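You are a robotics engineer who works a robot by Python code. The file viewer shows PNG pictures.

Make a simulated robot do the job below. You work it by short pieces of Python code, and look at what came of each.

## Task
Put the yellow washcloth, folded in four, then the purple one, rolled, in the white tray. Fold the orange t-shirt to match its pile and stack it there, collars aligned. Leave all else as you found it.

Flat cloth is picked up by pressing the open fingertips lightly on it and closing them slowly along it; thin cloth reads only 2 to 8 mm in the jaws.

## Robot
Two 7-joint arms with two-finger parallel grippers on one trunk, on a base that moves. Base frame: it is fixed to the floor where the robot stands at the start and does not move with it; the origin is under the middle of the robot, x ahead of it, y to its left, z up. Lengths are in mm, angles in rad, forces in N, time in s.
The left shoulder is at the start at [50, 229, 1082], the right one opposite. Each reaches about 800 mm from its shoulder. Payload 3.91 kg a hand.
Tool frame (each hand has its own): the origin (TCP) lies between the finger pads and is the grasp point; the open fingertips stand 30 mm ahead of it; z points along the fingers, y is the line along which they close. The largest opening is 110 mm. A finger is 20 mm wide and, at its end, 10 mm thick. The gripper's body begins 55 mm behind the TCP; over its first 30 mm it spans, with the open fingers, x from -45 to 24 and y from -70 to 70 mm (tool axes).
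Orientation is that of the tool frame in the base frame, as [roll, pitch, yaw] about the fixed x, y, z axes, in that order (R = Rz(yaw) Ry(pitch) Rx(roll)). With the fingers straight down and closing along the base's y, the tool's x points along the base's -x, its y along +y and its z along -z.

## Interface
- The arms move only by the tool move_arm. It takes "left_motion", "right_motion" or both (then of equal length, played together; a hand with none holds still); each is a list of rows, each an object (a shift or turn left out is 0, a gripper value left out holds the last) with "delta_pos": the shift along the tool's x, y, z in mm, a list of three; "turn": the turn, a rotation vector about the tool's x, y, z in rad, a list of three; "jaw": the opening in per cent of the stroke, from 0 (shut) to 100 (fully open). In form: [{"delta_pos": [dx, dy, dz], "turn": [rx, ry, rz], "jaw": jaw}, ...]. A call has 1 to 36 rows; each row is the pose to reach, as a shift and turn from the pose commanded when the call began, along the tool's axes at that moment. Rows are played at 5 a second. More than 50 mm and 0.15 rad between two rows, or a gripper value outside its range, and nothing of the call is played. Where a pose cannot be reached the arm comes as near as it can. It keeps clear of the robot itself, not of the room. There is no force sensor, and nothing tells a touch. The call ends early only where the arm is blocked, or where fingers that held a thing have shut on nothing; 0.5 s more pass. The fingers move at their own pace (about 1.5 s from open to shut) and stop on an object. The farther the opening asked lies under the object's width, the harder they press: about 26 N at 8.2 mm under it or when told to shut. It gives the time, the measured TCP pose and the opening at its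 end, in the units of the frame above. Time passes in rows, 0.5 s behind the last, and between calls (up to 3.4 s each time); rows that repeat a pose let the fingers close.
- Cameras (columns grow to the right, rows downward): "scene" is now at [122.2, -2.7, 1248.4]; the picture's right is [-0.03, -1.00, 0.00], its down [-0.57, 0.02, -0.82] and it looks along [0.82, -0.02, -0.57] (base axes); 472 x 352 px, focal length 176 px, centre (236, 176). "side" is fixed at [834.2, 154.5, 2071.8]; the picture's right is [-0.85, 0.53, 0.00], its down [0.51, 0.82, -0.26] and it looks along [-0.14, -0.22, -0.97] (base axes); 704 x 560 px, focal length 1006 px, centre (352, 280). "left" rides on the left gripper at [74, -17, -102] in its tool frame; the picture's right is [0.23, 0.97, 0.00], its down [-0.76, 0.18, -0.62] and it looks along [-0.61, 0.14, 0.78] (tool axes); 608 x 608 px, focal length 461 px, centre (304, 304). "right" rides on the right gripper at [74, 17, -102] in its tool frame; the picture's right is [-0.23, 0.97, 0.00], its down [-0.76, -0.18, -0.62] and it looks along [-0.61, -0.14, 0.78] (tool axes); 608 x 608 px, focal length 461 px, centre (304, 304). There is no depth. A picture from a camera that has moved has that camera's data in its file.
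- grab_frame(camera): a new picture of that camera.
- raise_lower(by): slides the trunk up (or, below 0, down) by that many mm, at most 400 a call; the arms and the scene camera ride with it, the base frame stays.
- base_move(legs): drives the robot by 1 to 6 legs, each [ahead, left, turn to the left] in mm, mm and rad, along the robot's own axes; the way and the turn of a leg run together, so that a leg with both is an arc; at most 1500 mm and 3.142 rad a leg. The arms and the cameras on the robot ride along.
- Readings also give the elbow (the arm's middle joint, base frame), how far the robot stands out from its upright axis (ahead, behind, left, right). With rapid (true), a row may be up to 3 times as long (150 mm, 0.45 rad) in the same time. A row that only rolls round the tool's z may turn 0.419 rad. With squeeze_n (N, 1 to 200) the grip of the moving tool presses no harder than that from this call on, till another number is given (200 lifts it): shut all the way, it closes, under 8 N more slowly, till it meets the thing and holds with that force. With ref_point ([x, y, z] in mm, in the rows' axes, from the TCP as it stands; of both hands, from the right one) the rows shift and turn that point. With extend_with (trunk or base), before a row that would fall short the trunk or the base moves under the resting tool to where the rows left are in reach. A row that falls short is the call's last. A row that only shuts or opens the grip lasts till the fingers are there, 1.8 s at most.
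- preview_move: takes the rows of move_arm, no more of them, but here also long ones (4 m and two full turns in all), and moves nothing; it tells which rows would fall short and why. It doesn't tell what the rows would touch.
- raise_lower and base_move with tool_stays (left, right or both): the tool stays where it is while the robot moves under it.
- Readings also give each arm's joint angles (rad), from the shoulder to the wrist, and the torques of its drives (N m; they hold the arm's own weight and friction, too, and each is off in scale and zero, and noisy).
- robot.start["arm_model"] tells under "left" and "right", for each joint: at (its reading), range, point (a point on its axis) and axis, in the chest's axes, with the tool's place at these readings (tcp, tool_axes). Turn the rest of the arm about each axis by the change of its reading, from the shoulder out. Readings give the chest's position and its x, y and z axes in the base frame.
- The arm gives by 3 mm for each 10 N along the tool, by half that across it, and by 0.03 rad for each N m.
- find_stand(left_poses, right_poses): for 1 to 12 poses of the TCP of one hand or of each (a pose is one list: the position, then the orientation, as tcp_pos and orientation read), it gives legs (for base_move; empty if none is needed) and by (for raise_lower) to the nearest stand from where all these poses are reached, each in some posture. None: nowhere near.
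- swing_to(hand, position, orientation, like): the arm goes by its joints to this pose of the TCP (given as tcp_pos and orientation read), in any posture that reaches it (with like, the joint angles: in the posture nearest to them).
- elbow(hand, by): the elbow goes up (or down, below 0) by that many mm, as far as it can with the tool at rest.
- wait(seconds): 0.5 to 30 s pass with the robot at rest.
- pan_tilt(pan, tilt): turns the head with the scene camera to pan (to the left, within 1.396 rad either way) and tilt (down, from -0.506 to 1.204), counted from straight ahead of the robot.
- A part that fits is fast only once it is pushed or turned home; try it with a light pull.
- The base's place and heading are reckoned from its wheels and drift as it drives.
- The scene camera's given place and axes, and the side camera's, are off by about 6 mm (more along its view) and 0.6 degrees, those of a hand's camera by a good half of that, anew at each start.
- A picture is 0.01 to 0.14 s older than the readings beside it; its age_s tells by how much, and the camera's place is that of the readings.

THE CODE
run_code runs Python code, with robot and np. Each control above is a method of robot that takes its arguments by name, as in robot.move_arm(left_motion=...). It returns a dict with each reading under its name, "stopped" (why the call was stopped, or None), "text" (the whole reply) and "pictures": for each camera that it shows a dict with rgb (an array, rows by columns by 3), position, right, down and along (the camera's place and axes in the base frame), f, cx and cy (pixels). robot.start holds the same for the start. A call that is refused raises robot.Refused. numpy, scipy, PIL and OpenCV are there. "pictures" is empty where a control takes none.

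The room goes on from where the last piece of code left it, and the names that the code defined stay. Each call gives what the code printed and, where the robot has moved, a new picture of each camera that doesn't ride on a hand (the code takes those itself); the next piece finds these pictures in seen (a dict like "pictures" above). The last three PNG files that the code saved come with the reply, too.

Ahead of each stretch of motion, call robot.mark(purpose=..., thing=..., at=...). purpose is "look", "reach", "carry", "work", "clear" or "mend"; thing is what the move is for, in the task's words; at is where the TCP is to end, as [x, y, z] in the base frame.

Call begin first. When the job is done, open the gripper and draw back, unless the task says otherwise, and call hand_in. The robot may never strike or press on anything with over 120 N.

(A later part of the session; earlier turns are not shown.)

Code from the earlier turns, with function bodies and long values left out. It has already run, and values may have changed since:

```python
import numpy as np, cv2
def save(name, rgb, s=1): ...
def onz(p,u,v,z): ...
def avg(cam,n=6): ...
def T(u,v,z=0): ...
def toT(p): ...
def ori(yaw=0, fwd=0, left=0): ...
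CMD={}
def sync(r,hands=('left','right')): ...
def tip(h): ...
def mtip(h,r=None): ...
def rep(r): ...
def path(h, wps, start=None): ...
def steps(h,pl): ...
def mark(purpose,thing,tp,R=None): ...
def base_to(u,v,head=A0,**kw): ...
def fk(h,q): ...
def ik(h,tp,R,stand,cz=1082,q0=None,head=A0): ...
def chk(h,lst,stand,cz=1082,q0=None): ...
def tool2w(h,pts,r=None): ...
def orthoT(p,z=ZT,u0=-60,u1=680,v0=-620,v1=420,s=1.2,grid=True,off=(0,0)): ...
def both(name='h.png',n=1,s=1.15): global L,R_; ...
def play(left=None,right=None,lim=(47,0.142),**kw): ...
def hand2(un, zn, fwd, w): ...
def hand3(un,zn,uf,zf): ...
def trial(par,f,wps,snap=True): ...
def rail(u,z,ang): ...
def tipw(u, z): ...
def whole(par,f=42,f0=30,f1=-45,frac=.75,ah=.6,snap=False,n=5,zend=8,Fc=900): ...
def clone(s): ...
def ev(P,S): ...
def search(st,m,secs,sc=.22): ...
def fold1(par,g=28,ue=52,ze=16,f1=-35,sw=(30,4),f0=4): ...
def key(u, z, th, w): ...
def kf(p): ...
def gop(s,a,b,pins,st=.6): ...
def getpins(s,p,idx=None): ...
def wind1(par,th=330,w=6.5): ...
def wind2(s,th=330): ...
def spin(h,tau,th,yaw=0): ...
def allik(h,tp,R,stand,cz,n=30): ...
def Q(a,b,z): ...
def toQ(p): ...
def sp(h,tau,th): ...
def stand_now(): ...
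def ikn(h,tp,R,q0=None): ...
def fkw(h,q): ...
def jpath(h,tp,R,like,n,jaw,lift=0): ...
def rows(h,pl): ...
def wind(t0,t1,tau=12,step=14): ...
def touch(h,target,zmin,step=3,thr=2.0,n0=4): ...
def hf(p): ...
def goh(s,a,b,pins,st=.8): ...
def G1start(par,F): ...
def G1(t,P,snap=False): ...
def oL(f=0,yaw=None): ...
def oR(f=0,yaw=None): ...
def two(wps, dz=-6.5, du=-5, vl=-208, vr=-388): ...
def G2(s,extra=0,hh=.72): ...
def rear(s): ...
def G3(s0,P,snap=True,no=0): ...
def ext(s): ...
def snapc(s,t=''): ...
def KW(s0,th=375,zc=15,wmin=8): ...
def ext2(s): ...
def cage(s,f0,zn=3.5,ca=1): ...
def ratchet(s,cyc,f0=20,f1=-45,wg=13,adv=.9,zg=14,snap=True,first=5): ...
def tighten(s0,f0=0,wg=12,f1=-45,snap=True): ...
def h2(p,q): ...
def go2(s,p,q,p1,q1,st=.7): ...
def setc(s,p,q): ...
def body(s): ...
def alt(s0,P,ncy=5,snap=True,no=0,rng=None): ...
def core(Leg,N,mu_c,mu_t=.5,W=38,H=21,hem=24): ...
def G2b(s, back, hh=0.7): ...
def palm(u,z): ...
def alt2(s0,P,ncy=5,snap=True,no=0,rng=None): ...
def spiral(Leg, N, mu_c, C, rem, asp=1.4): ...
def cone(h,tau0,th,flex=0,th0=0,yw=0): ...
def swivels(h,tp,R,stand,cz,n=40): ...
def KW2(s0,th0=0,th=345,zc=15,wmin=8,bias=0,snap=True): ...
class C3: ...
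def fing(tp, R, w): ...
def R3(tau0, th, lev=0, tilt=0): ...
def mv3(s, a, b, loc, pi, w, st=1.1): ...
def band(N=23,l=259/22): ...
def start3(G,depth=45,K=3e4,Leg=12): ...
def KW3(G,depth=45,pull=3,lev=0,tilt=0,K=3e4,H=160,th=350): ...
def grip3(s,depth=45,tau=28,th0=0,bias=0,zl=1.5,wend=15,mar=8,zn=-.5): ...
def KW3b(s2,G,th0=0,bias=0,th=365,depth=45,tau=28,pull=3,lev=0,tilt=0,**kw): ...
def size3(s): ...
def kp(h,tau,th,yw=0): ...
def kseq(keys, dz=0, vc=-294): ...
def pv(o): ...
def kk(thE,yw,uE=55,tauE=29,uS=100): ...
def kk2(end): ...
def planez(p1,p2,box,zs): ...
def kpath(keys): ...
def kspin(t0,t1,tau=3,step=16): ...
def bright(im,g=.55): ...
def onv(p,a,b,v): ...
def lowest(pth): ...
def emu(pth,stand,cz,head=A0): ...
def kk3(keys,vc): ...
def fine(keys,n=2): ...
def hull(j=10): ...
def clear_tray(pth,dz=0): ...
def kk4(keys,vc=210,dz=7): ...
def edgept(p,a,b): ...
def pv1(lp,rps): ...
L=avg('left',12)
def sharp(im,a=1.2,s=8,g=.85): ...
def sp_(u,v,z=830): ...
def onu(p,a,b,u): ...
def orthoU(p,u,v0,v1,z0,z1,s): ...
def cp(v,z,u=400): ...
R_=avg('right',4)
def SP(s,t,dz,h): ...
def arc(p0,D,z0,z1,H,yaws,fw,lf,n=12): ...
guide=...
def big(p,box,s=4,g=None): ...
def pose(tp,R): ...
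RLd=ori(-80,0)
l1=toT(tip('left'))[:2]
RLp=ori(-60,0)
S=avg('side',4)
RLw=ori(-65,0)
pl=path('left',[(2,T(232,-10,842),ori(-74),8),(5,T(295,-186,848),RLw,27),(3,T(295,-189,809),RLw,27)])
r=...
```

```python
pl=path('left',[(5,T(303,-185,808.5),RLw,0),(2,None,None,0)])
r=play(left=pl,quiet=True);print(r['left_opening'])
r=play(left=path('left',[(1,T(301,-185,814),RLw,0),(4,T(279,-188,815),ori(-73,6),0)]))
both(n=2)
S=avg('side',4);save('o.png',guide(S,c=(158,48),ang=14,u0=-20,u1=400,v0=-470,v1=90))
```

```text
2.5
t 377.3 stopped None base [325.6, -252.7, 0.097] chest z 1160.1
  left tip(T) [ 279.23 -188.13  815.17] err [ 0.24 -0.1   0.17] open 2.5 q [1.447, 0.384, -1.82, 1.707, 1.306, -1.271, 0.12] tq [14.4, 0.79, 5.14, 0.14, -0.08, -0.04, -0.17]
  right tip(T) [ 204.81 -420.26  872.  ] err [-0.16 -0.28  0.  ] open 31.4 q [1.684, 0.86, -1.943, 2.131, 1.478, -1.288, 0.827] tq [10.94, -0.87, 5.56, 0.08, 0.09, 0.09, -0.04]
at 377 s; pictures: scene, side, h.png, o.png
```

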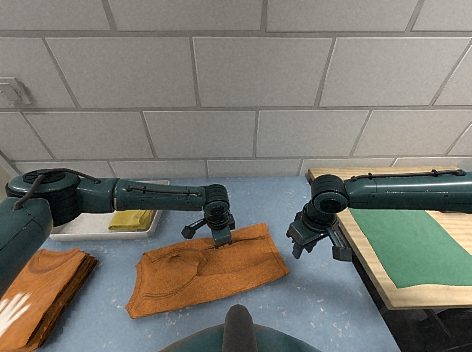

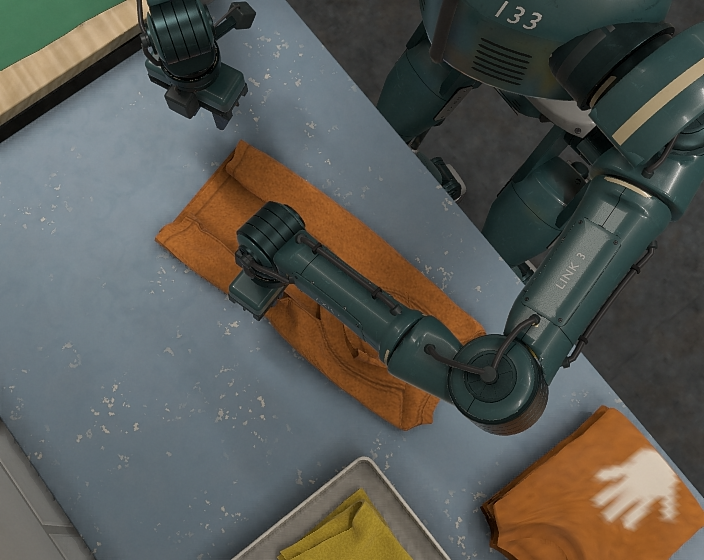

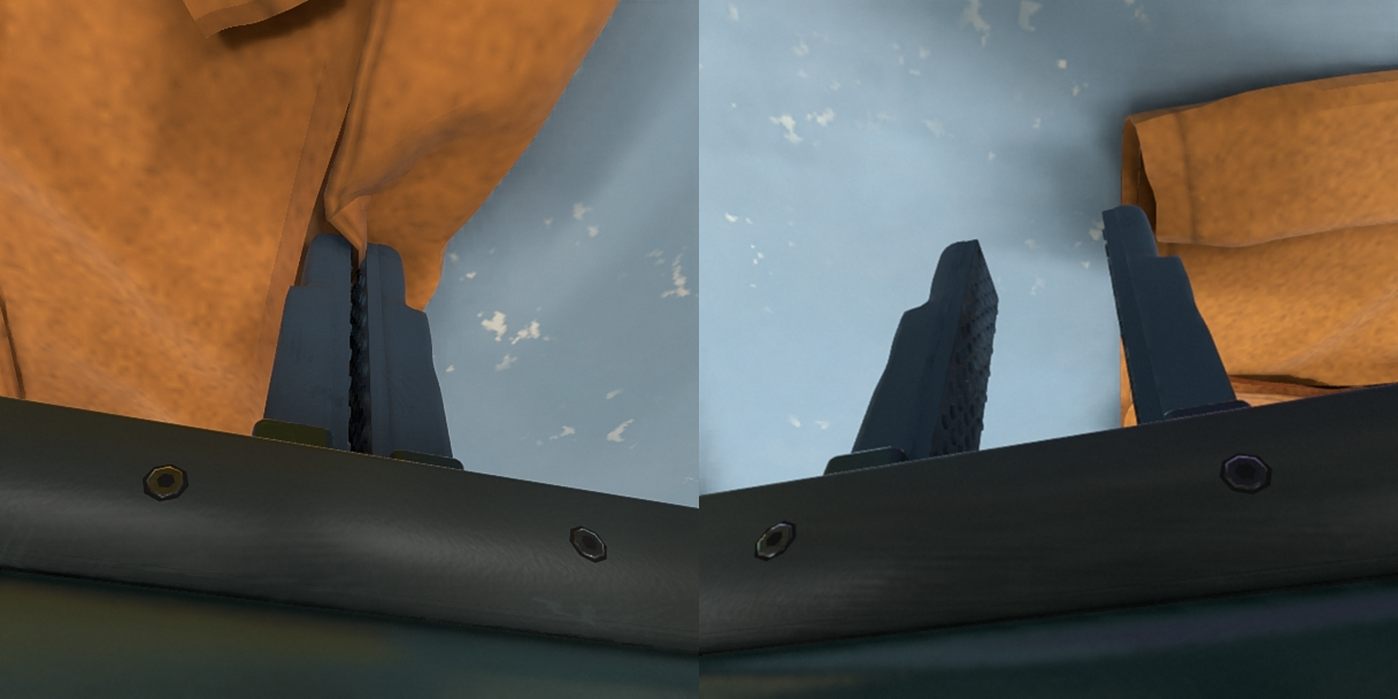

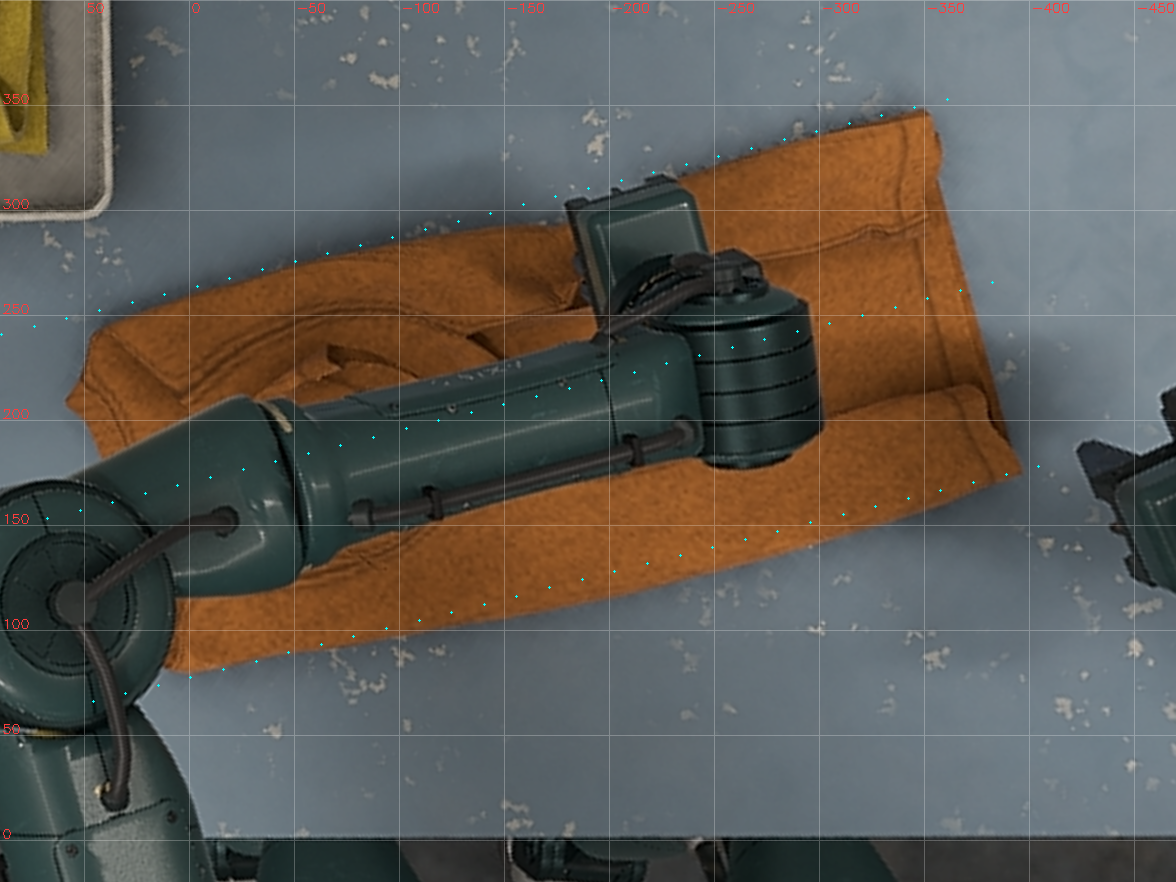

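```python
RLh=ori(-166,7,2);RRh=ori(14,5,4)
pl0=path('left',[(2,T(286,-186,814),ori(-73,6),0),(3,T(285,-186,816),ori(-73,6),24),(2,T(288,-196,850),ori(-80,6),28)])
pl=path('left',[(8,T(342,-352,856),RLh,32)],start=pl0[-1])
pr=path('right',[(8,T(200,-394,852),RRh,32)])
r=play(left=pl0+pl,right=[(tip('right'),CMD['right'][1],32)]*7+pr,preview=True)
if 'every row' in r['text']:
    r=play(left=pl0,quiet=True)
    mark('reach',"orange t-shirt, hem corners",T(342,-352,804),RLh)
    r=play(left=pl,right=pr)
    both(n=3)
    S=avg('side',4);save('o.png',guide(S,c=(158,48),ang=14,u0=-20,u1=400,v0=-470,v1=90))
```

```text
{'left': (np.float64(23.6), 0.094), 'right': (np.float64(2.0), 0.014)} 23
every row is in reach
t 388.4 stopped None base [325.6, -252.7, 0.097] chest z 1161.0
  left tip(T) [ 341.74 -351.94  856.23] err [-0.26  0.03  0.23] open 32.1 q [1.487, -0.225, -1.773, 0.935, 1.489, -1.36, -1.702] tq [15.87, -0.75, 4.2, -1.11, -0.07, -0.16, -0.16]
  right tip(T) [ 200.19 -393.62  852.19] err [0.15 0.4  0.19] open 31.4 q [1.604, 0.843, -1.943, 2.192, 1.302, -1.192, 1.148] tq [10.26, -0.44, 5.22, 0.69, 0.01, 0.1, -0.02]
at 388 s; pictures: scene, side, h.png, o.png
```

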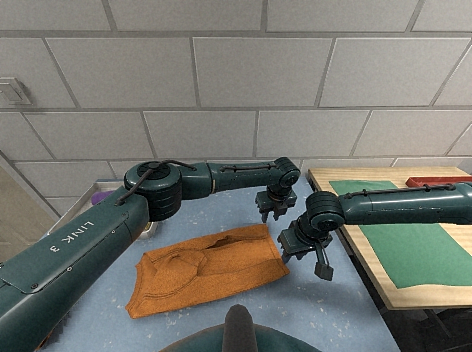

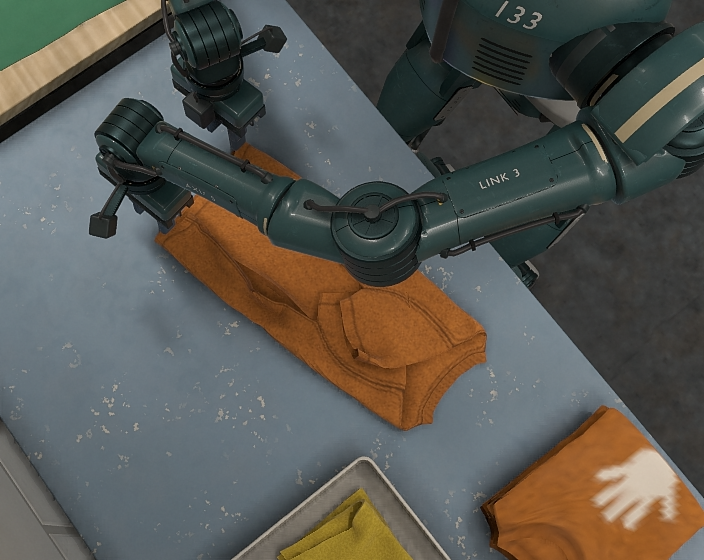

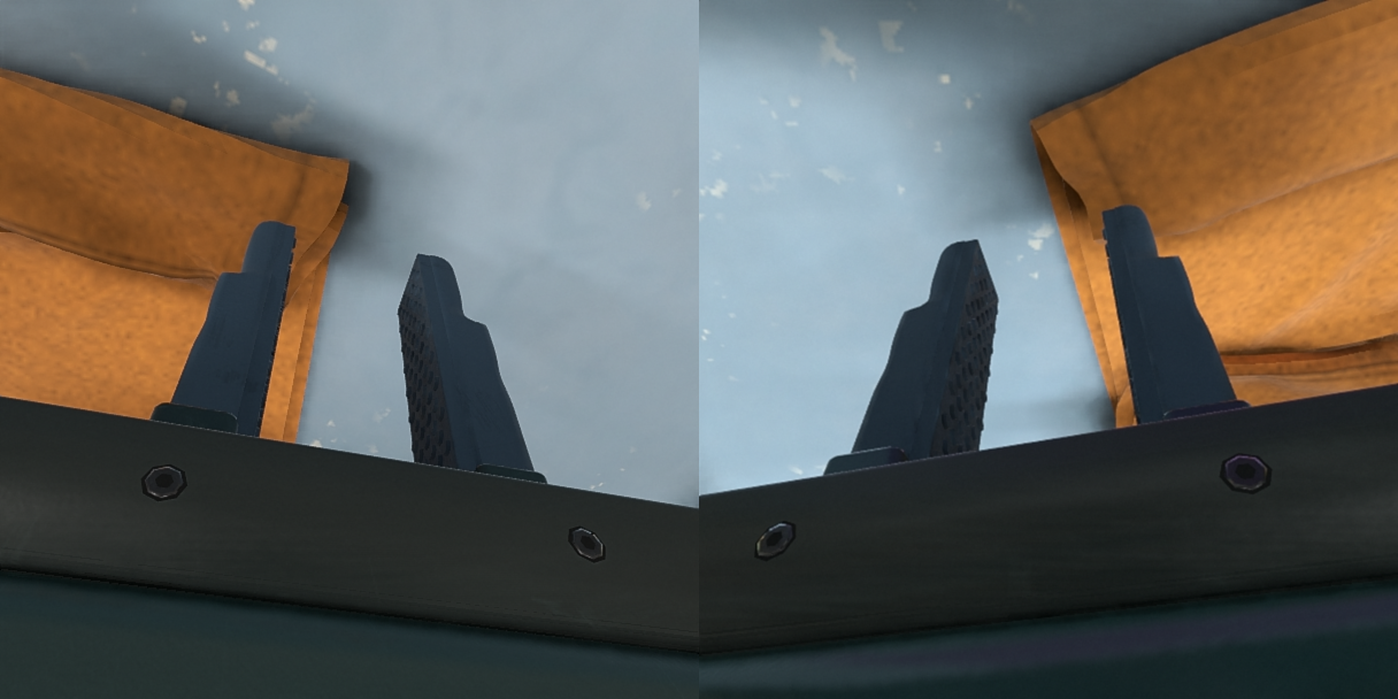

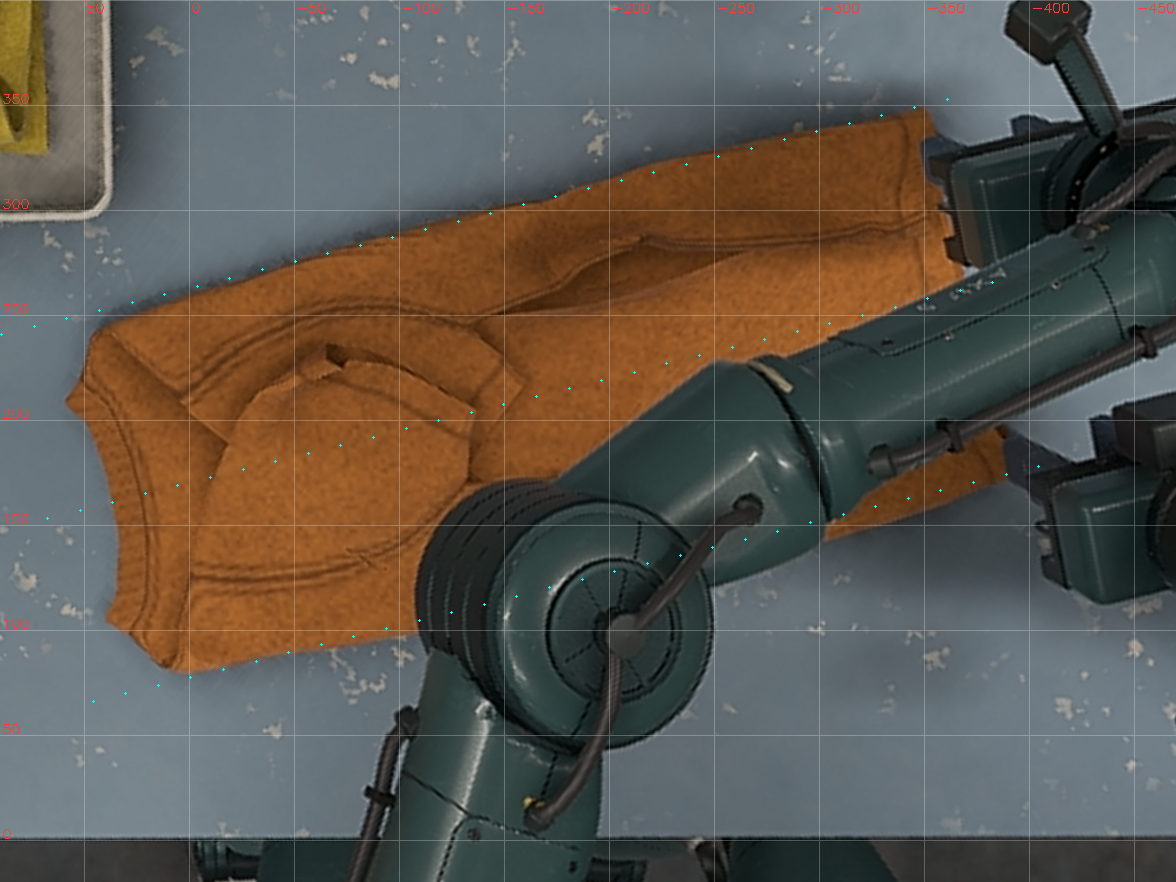

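```python
S5=S
print('L',[np.round(toT(onz(L,x/1.15,y/1.15,z)),1) for x,y,z in ((349,162,812),(340,205,815),(347,207,805),(322,300,805),(298,440,805),(150,108,810),(0,67,810))])
print('R',[np.round(toT(onz(R_,(x-699)/1.15,y/1.15,z)),1) for x,y,z in ((1031,122,804),(1050,200,799),(1080,310,799),(1112,420,799),(1160,68,804),(1320,0,804))])
save('l.png',np.hstack([orthoT(L,z=807,u0=280,u1=380,v0=-400,v1=-300,s=7),orthoT(R_,z=801,u0=160,u1=260,v0=-440,v1=-340,s=7)]))
```

```text
L [array([ 360.4, -343.1,  812. ]), array([ 346.9, -346.5,  815. ]), array([ 344.8, -350.5,  805. ]), array([ 307.1, -358.6,  805. ]), array([ 236.2, -380.1,  805. ]), array([ 346.1, -279.2,  810. ]), array([ 336.7, -235.5,  810. ])]
R [array([ 176.9, -395.8,  804. ]), array([ 206.8, -388.7,  799. ]), array([ 259.3, -374.4,  799. ]), array([ 336.7, -352.1,  799. ]), array([ 161. , -356.7,  804. ]), array([ 143.1, -313.4,  804. ])]
at 388 s; pictures: l.png
```

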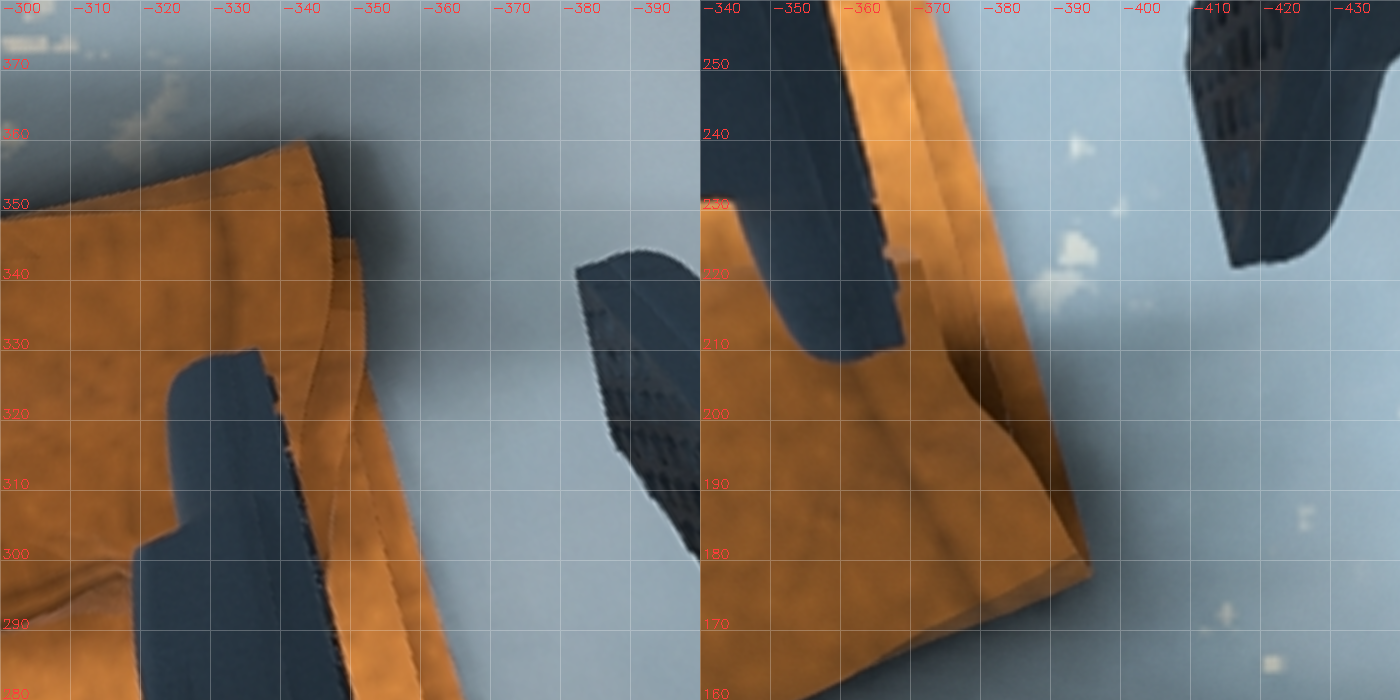

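```python
th=np.radians(15);eS=np.array([np.cos(th),np.sin(th)]);dS=np.array([np.sin(th),-np.cos(th)])
def oriS(yaw,along_e,along_md):
    # tilt given along the shirt's lateral axis and toward the collar
    w=eS*along_e-dS*along_md
    return ori(yaw,w[0],w[1])
gl=np.array([342.5,-348.5])-dS*10;gr=np.array([193.5,-392.3])-dS*10
RLh=oriS(-165,6,6);RRh=oriS(15,4,6)
pl=path('left',[(5,T(*gl,805),RLh,33)]);pr=path('right',[(5,T(*gr,798.5),RRh,33)])
r=play(left=pl,right=pr,preview=True)
if 'every row' in r['text']:
    r=play(left=pl,right=pr)
    both(n=2)
```

```text
{'left': (np.float64(10.5), 0.021), 'right': (np.float64(11.0), 0.014)} 5
every row is in reach
t 389.9 stopped None base [325.6, -252.7, 0.097] chest z 1159.9
  left tip(T) [ 340.18 -338.83  807.63] err [0.27 0.04 2.63] open 32.0 q [1.386, -0.305, -1.822, 0.752, 1.459, -1.384, -1.763] tq [12.55, -1.34, 2.51, -0.92, -0.03, -0.07, -0.14]
  right tip(T) [ 190.69 -382.82  800.64] err [-0.2  -0.2   2.14] open 31.4 q [1.496, 0.805, -1.997, 2.119, 1.23, -1.072, 1.131] tq [8.74, -0.52, 3.8, 1.27, 0.11, 0.34, 0.01]
at 390 s; pictures: scene, side, h.png
```

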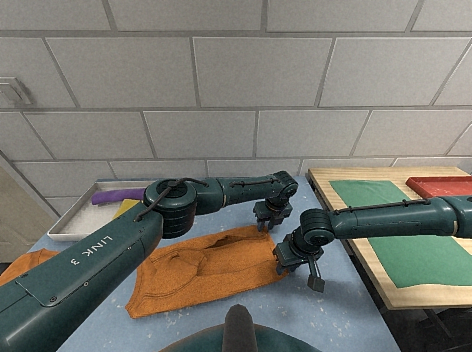

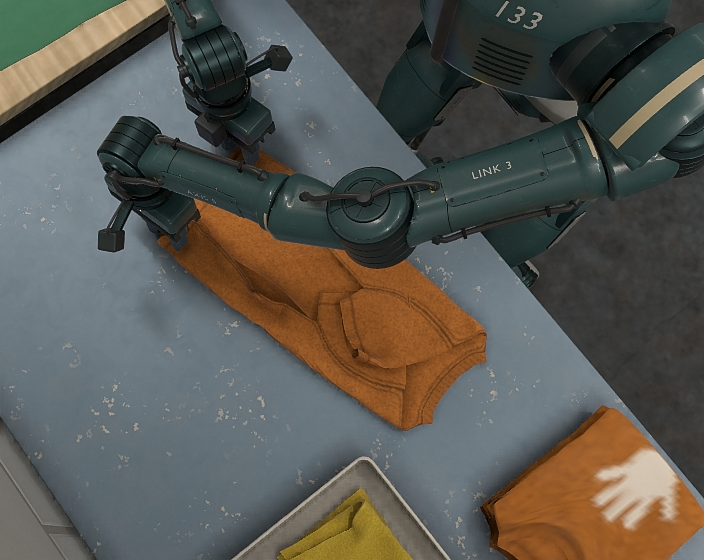

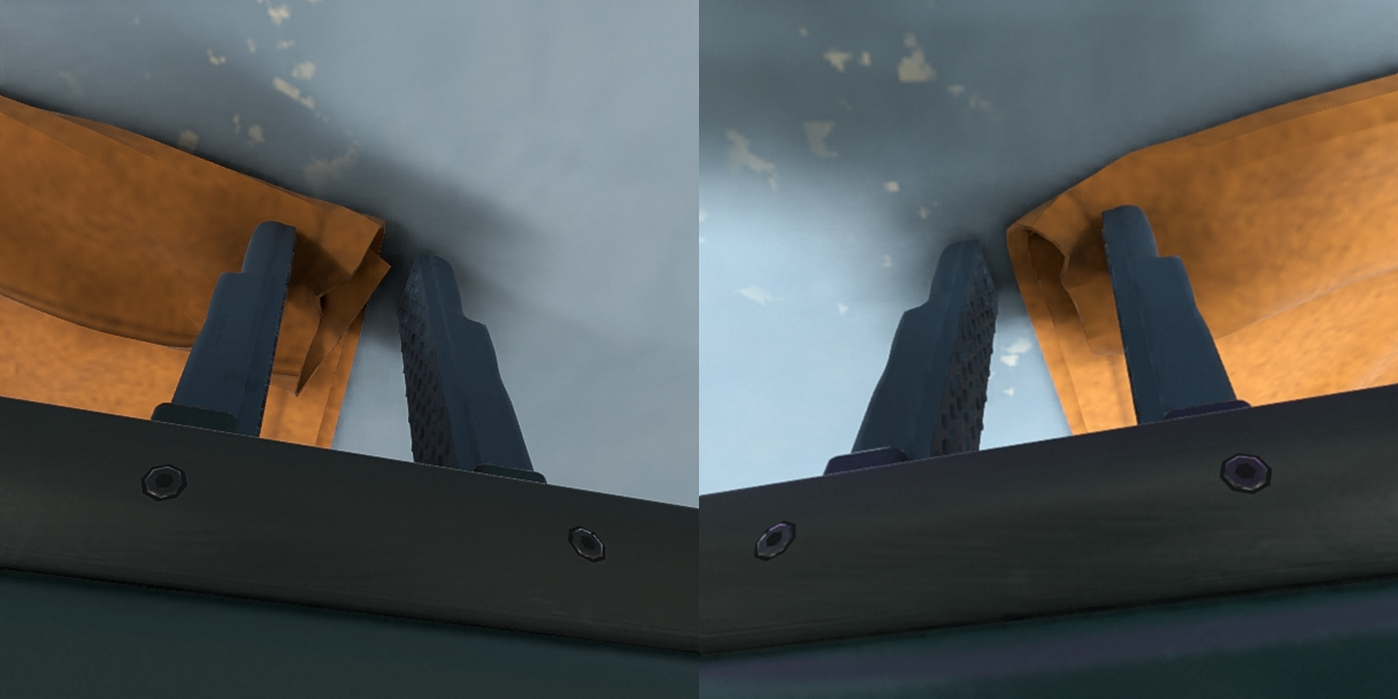

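```python
pl=path('left',[(7,T(*(gl-dS*8),805.5),RLh,0),(2,None,None,0)]);pr=path('right',[(7,T(*(gr-dS*8),798.8),RRh,0),(2,None,None,0)])
r=play(left=pl,right=pr)
both(n=2)
S=avg('side',4);save('o.png',guide(S,c=(158,48),ang=14,u0=-20,u1=400,v0=-470,v1=90))
```

```text
time: 392.4
left_tcp_pos: [835.9, -301.3, 839.8]
left_orientation: [-3.037, -0.105, 0.363]
left_opening: 4.3
left_joint angles: [1.396, -0.276, -1.817, 0.801, 1.461, -1.395, -1.749]
left_joint torques: [13.14, -1.11, 2.95, -0.98, -0.2, 0.02, -0.11]
left_elbow: [651.0, -94.2, 1104.1]
right_tcp_pos: [691.8, -357.9, 831.7]
right_orientation: [3.035, 0.073, -2.78]
right_opening: 4.4
right_joint angles: [1.491, 0.785, -1.986, 2.121, 1.234, -1.077, 1.148]
right_joint torques: [9.84, -0.37, 4.57, 0.96, 0.06, 0.18, 0.01]
right_elbow: [649.0, -657.8, 1133.0]
left joints allow a turn about the tool's z of: [1.222, -4.712]
right joints allow a turn about the tool's z of: [1.92, -4.189]
trunk travel left (down, up): [-380.0, 123.0]
robot x, y, heading: [325.6, -252.7, 0.097]
stands out: [580.0, 300.0, 300.0, 500.0]
chest position: [326.2, -252.0, 1159.7]
chest axes: [[0.9952, 0.0976, 0.0005], [-0.0976, 0.9952, -0.0001], [-0.0005, 0.0001, 1.0]]
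head pan, tilt: [-0.002, 0.648]
stopped in row 6 (right hand): the held thing left the tool; the commanded pose is now the measured one
t 392.4 stopped stopped in row 6 (right hand): the held thing left the tool; the commanded pose is now the measured one base [325.6, -252.7, 0.097] chest z 1159.7
  left tip(T) [ 338.52 -332.35  810.13] err [ 0.8  -1.16  4.63] open 4.3 q [1.396, -0.276, -1.817, 0.801, 1.461, -1.395, -1.749] tq [13.14, -1.11, 2.95, -0.98, -0.2, 0.02, -0.11]
  right tip(T) [ 188.6  -374.62  801.95] err [-0.27  0.27  3.15] open 4.4 q [1.491, 0.785, -1.986, 2.121, 1.234, -1.077, 1.148] tq [9.84, -0.37, 4.57, 0.96, 0.06, 0.18, 0.01]
at 393 s; pictures: scene, side, h.png, o.png
```

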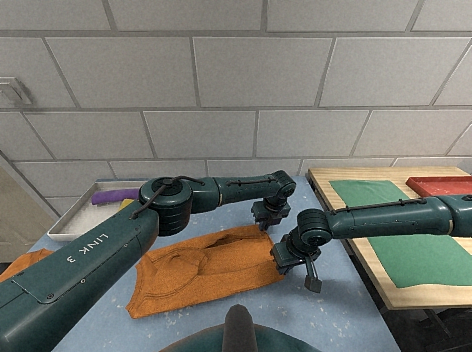

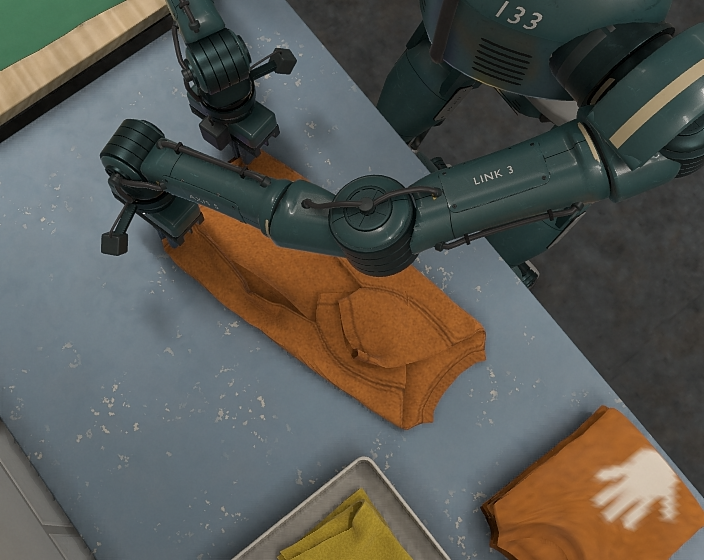

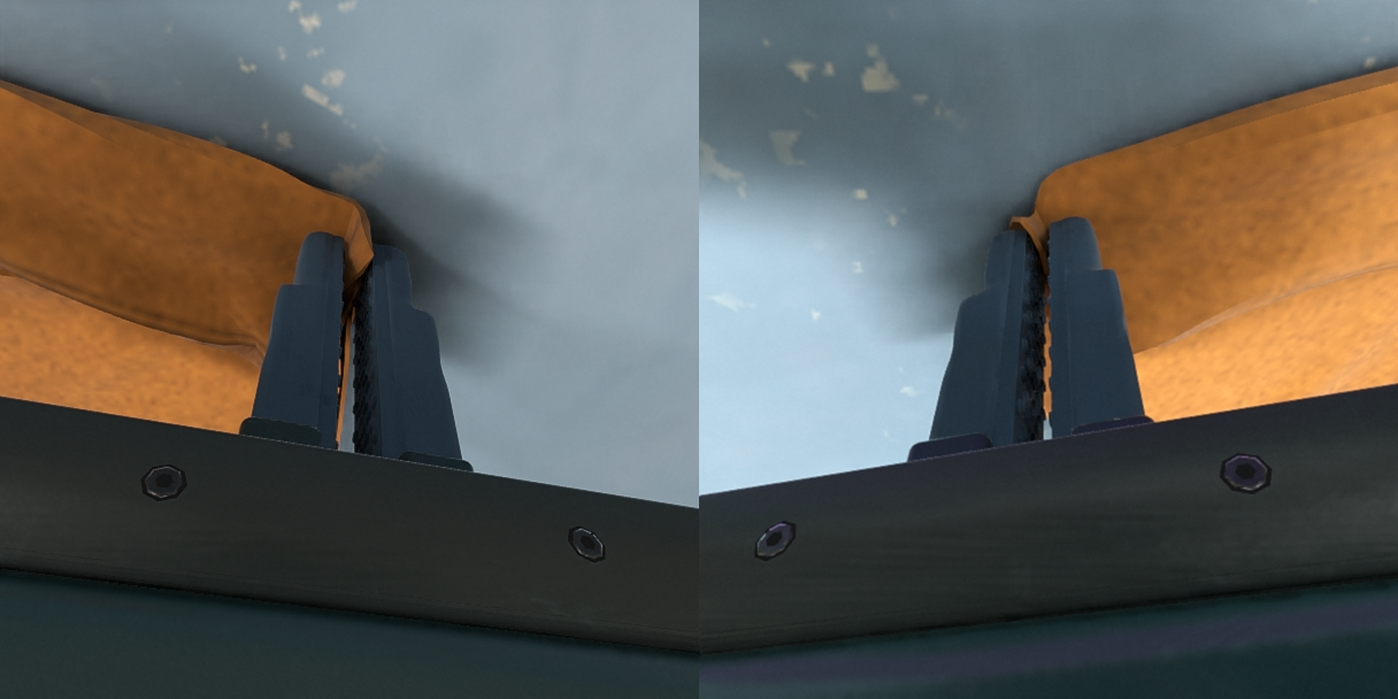

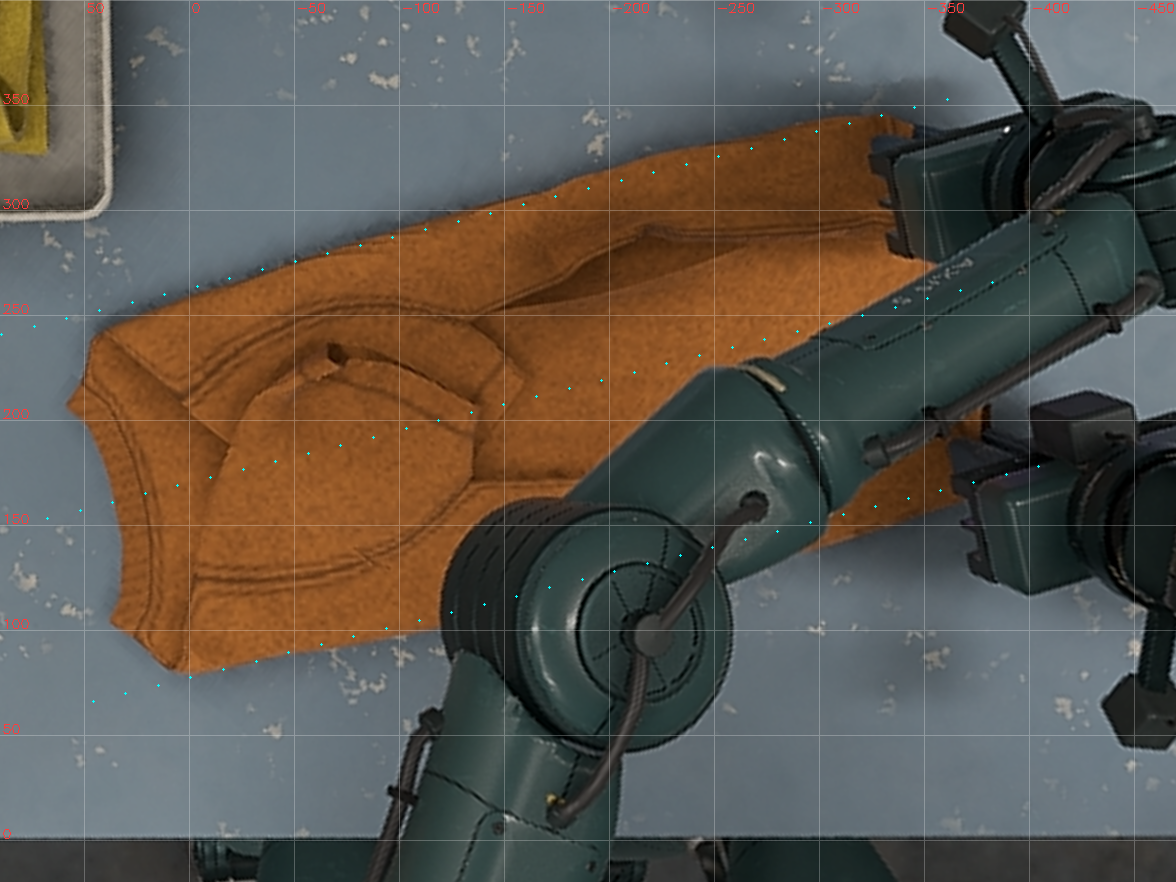

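```python
print({h:(np.round(toT(tip(h)),1),CMD[h][2]) for h in CMD})
```

```text
{'left': (array([ 338.5, -332.3,  810.1]), np.float64(0.0)), 'right': (array([ 188.6, -374.6,  801.9]), np.float64(0.0))}
at 393 s; pictures: none, as the robot has not moved
```

```python
l0=toT(tip('left'))[:2];r0=toT(tip('right'))[:2]
m=np.array([-0.242,0.970])
def LR(a,dz,sl,e_l,e_r,tl,yaw=15):
    return (T(*(l0+m*a-eS*sl),808+dz),oriS(yaw-180,e_l,tl),0),(T(*(r0+m*a+eS*sl),801+dz),oriS(yaw,e_r,tl),0)
w=[(1,LR(0,2,0,6,4,6)),(2,LR(10,32,2,6,4,5)),(3,LR(48,95,2.5,4,2,3)),(3,LR(95,140,2.5,2,0,0))]
pl=path('left',[(n,*x[0]) for n,x in w]);pr=path('right',[(n,*x[1]) for n,x in w])
r=play(left=pl,right=pr,preview=True)
if 'every row' in r['text']:
    mark('work',"orange t-shirt, cross fold",T(247,29,815))
    r=play(left=pl,right=pr)
    both(n=2)
```

```text
{'left': (np.float64(26.6), 0.021), 'right': (np.float64(26.6), 0.021)} 9
every row is in reach
t 395.1 stopped None base [325.6, -252.7, 0.097] chest z 1159.1
  left tip(T) [ 312.24 -240.48  946.72] err [-0.9   0.28 -1.28] open 5.5 q [1.637, 0.208, -1.635, 1.464, 1.604, -1.524, -1.623] tq [16.03, 0.84, 5.6, -0.63, -0.03, -0.2, -0.08]
  right tip(T) [ 168.83 -282.12  940.3 ] err [ 0.82 -0.22 -0.7 ] open 2.5 q [1.749, 0.436, -1.742, 2.1, 1.663, -1.407, 1.381] tq [11.29, 0.41, 5.73, -0.42, 0.08, 0.17, -0.08]
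at 396 s; pictures: scene, side, h.png
```

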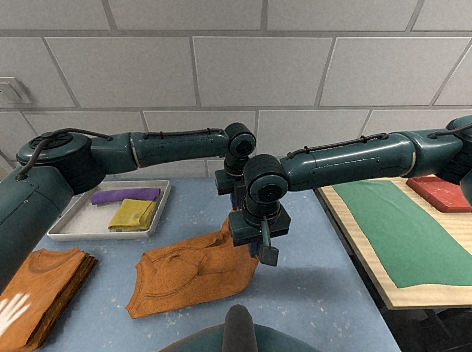

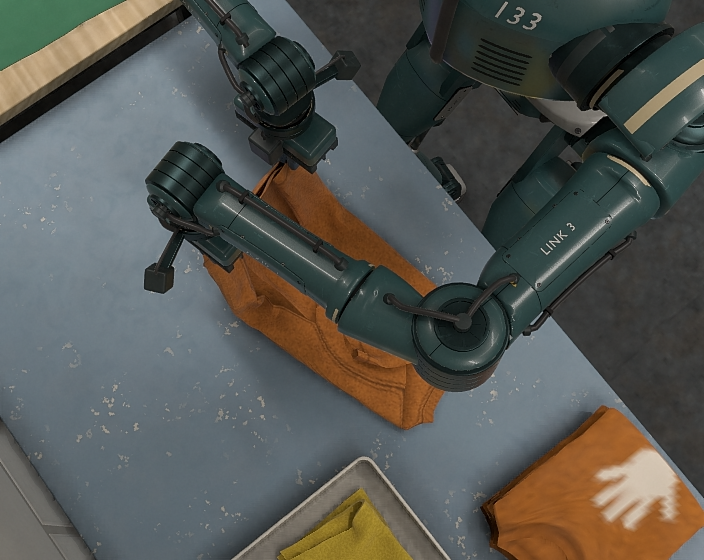

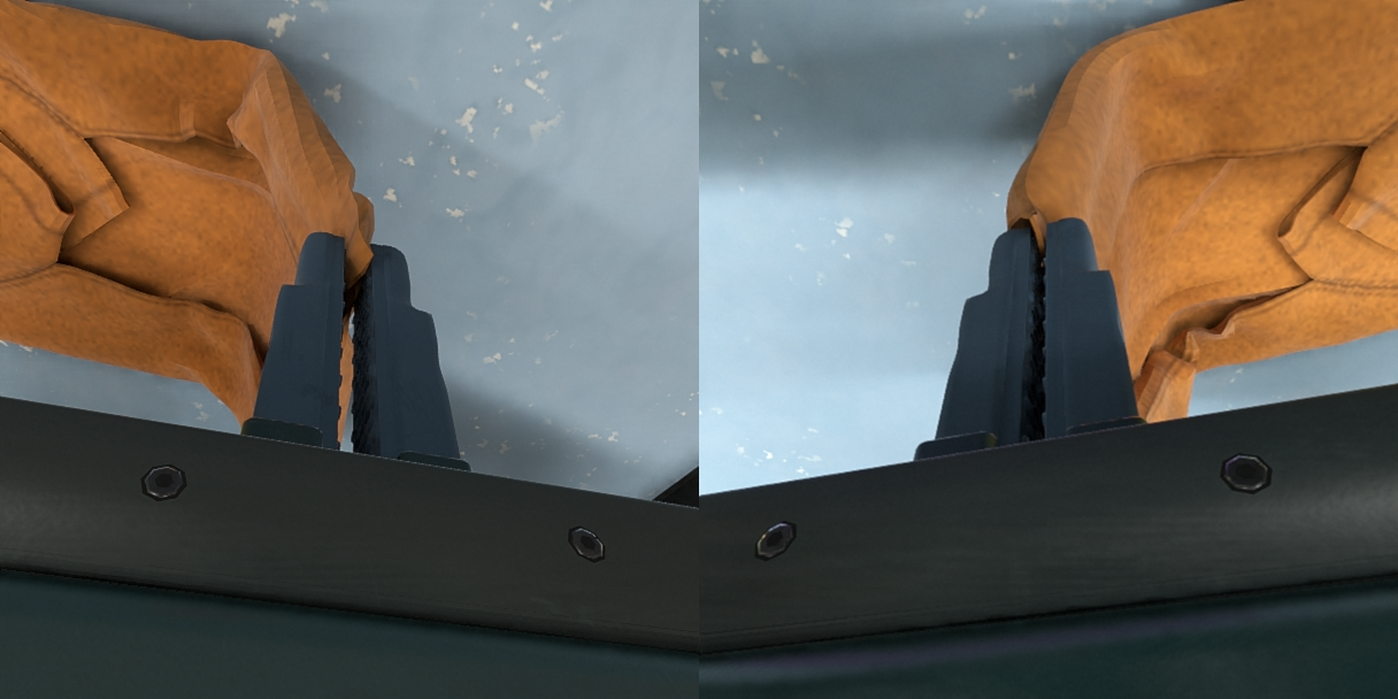

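```python
st=np.array(stand_now()[0]);print(st)
r=base_to(*(st+m*185),head=stand_now()[2])
both(n=2)
S=avg('side',4);save('o.png',guide(S,c=(158,48),ang=14,u0=-20,u1=400,v0=-330,v1=130,s=2.4))
```

```text
[-165.52 -236.8 ]
t 398.3 stopped None base [262.3, -73.0, 0.101] chest z 1159.3
  left tip(T) [267.3  -58.23 946.12] err [0. 0. 0.] open 5.5 q [1.637, 0.208, -1.637, 1.461, 1.604, -1.525, -1.625] tq [15.84, 0.33, 5.2, -0.96, -0.08, -0.11, -0.12]
  right tip(T) [ 123.39 -100.14  939.9 ] err [0. 0. 0.] open 2.5 q [1.747, 0.438, -1.742, 2.1, 1.662, -1.405, 1.379] tq [11.4, -0.16, 5.86, -0.6, 0.07, 0.02, -0.02]
 stand(T) [-211.91  -52.31    0.  ] [560.0, 300.0, 330.0, 400.0]
at 398 s; pictures: scene, side, h.png, o.png
```

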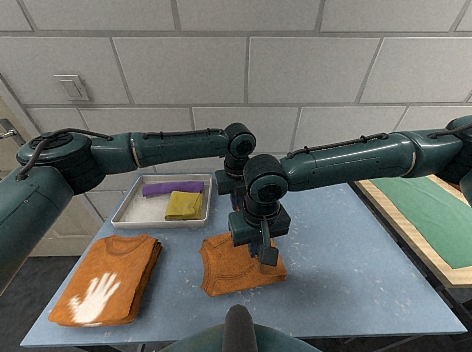

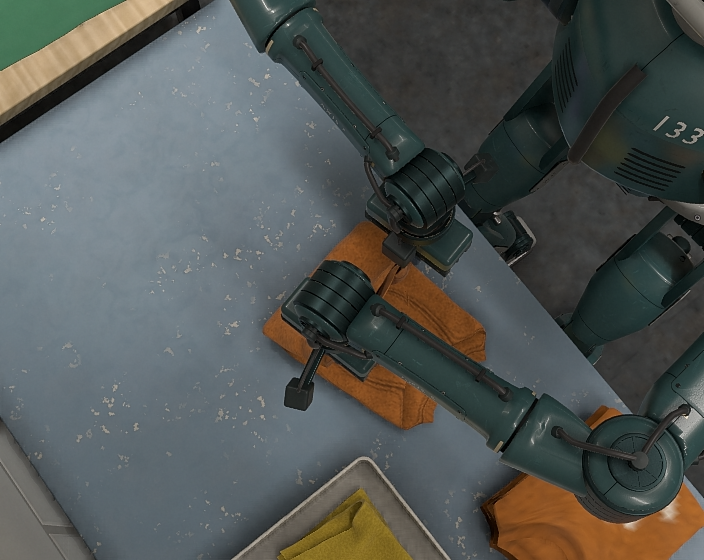

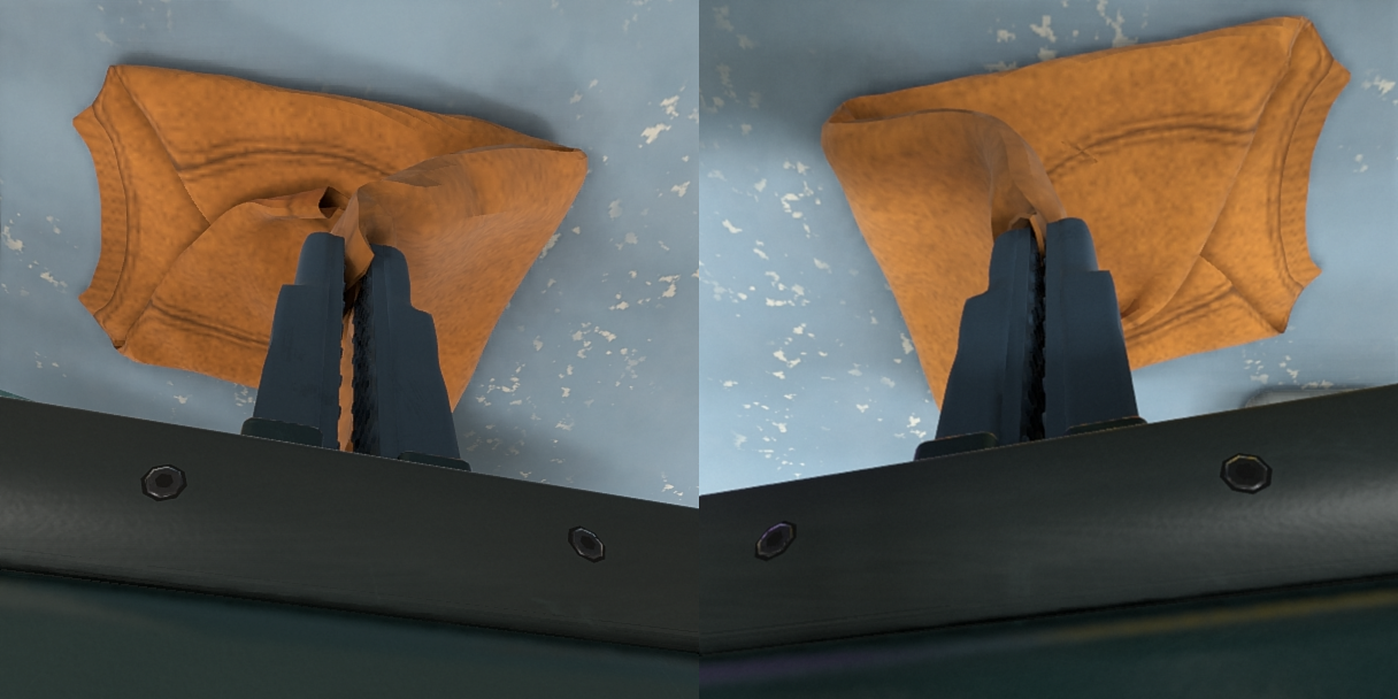

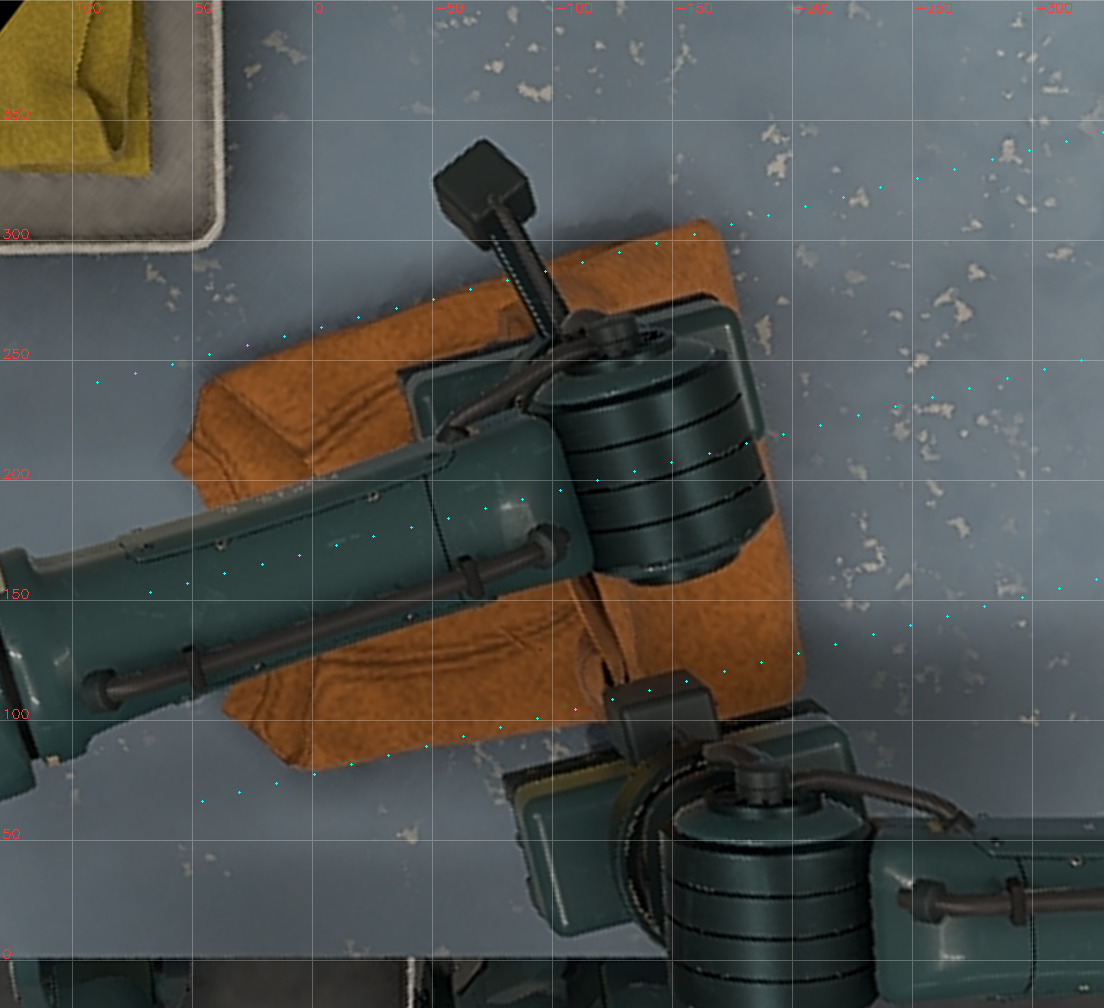

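```python
Lx=L;Rx=R_
A=[toT(onz(L,x/1.15,y/1.15,z))[:2] for x,y,z in ((110,66,811),(92,103,807),(73,121,807),(79,298,807),(118,348,811))]
B=[toT(onz(R_,(x-699)/1.15,y/1.15,z))[:2] for x,y,z in ((1308,18,805),(1332,57,801),(1350,72,801),(1322,271,801),(1284,332,805))]
print(np.round(A,1));print(np.round(B,1))
save('l.png',np.hstack([orthoT(L,z=809,u0=70,u1=290,v0=-40,v1=90,s=4.5),orthoT(R_,z=803,u0=60,u1=280,v0=-40,v1=90,s=4.5)]))
```

```text
[[245.1  51.7]
 [224.   56.7]
 [211.5  63. ]
 [111.   40. ]
 [ 88.4  10. ]]
[[ 74.1  10.9]
 [ 89.2  28.6]
 [ 95.   39.1]
 [199.4  63.2]
 [241.2  52.3]]
at 398 s; pictures: l.png
```

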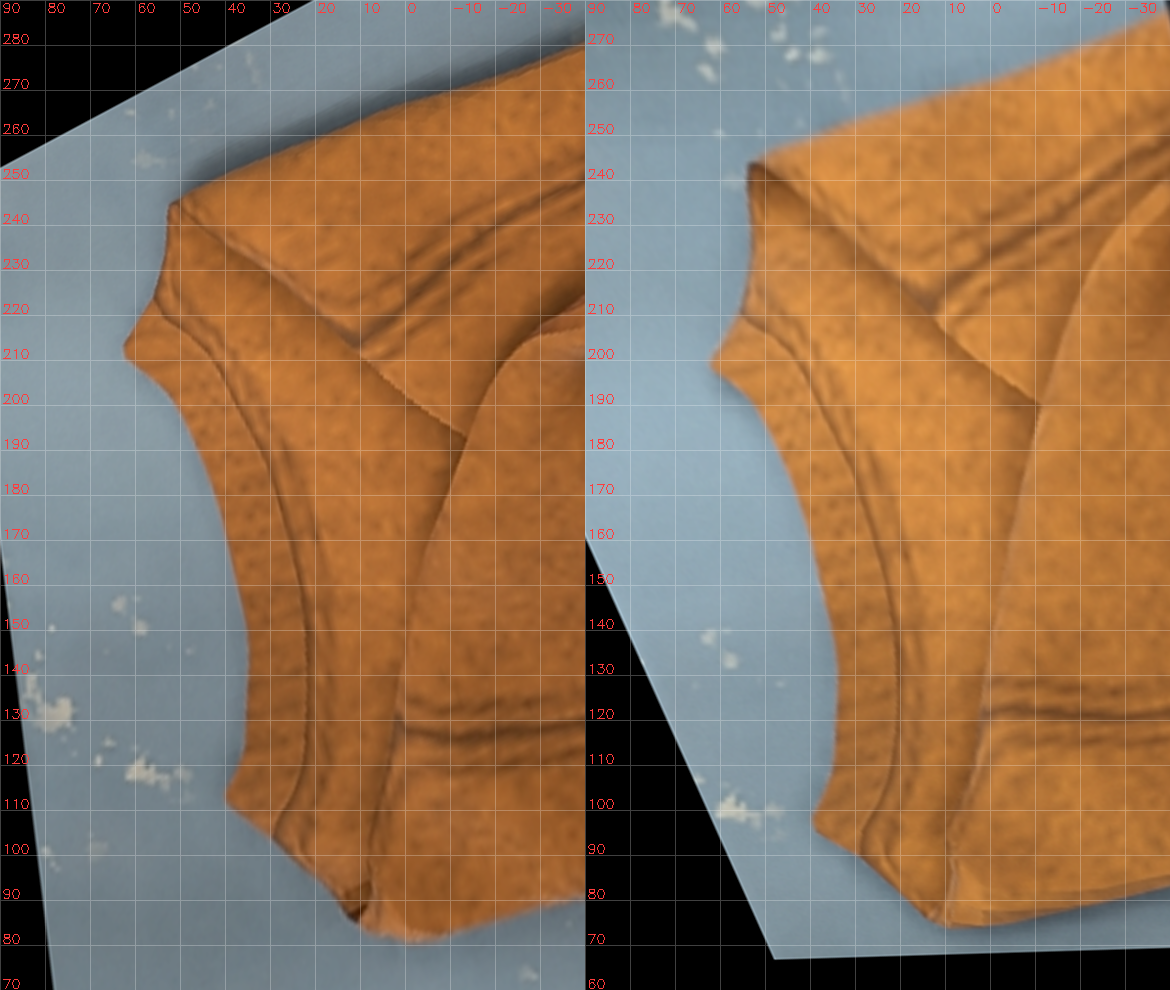

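```python
th=np.radians(14.5);eS=np.array([np.cos(th),np.sin(th)]);dS=np.array([np.sin(th),-np.cos(th)])
l0=toT(tip('left'))[:2];r0=toT(tip('right'))[:2];l1=np.array([240.3,29.]);r1=np.array([90.5,-3.5])
w=[(3,0.55,95,-6),(3,0.9,45,-11),(3,1,13,-12)]
pl=path('left',[(n,T(*(l0+(l1-l0)*f),804+z),oriS(-165.5,0,t),0) for n,f,z,t in w])
pr=path('right',[(n,T(*(r0+(r1-r0)*f),797.5+z),oriS(14.5,0,t),0) for n,f,z,t in w])
r=play(left=pl,right=pr,preview=True)
if 'every row' in r['text']:
    r=play(left=pl,right=pr)
    both(n=2)
    S=avg('side',4);save('o.png',guide(S,c=(158,48),ang=14,u0=-20,u1=400,v0=-330,v1=130,s=2.4))
```

```text
{'left': (np.float64(25.2), 0.037), 'right': (np.float64(27.1), 0.036)} 9
every row is in reach
t 400.6 stopped None base [262.2, -72.7, 0.101] chest z 1155.2
  left tip(T) [240.13  29.15 817.73] err [-0.18  0.13  0.73] open 5.9 q [1.382, 0.609, -1.717, 1.752, 1.4, -1.148, -1.724] tq [13.07, 0.92, 4.6, 0.41, -0.09, 0.12, -0.11]
  right tip(T) [ 90.77  -3.21 811.27] err [0.24 0.31 0.77] open 2.5 q [1.548, -0.119, -1.967, 1.738, 1.491, -1.398, 1.625] tq [10.44, -0.81, 5.33, 0.17, -0.02, -0.03, 0.01]
at 401 s; pictures: scene, side, h.png, o.png
```

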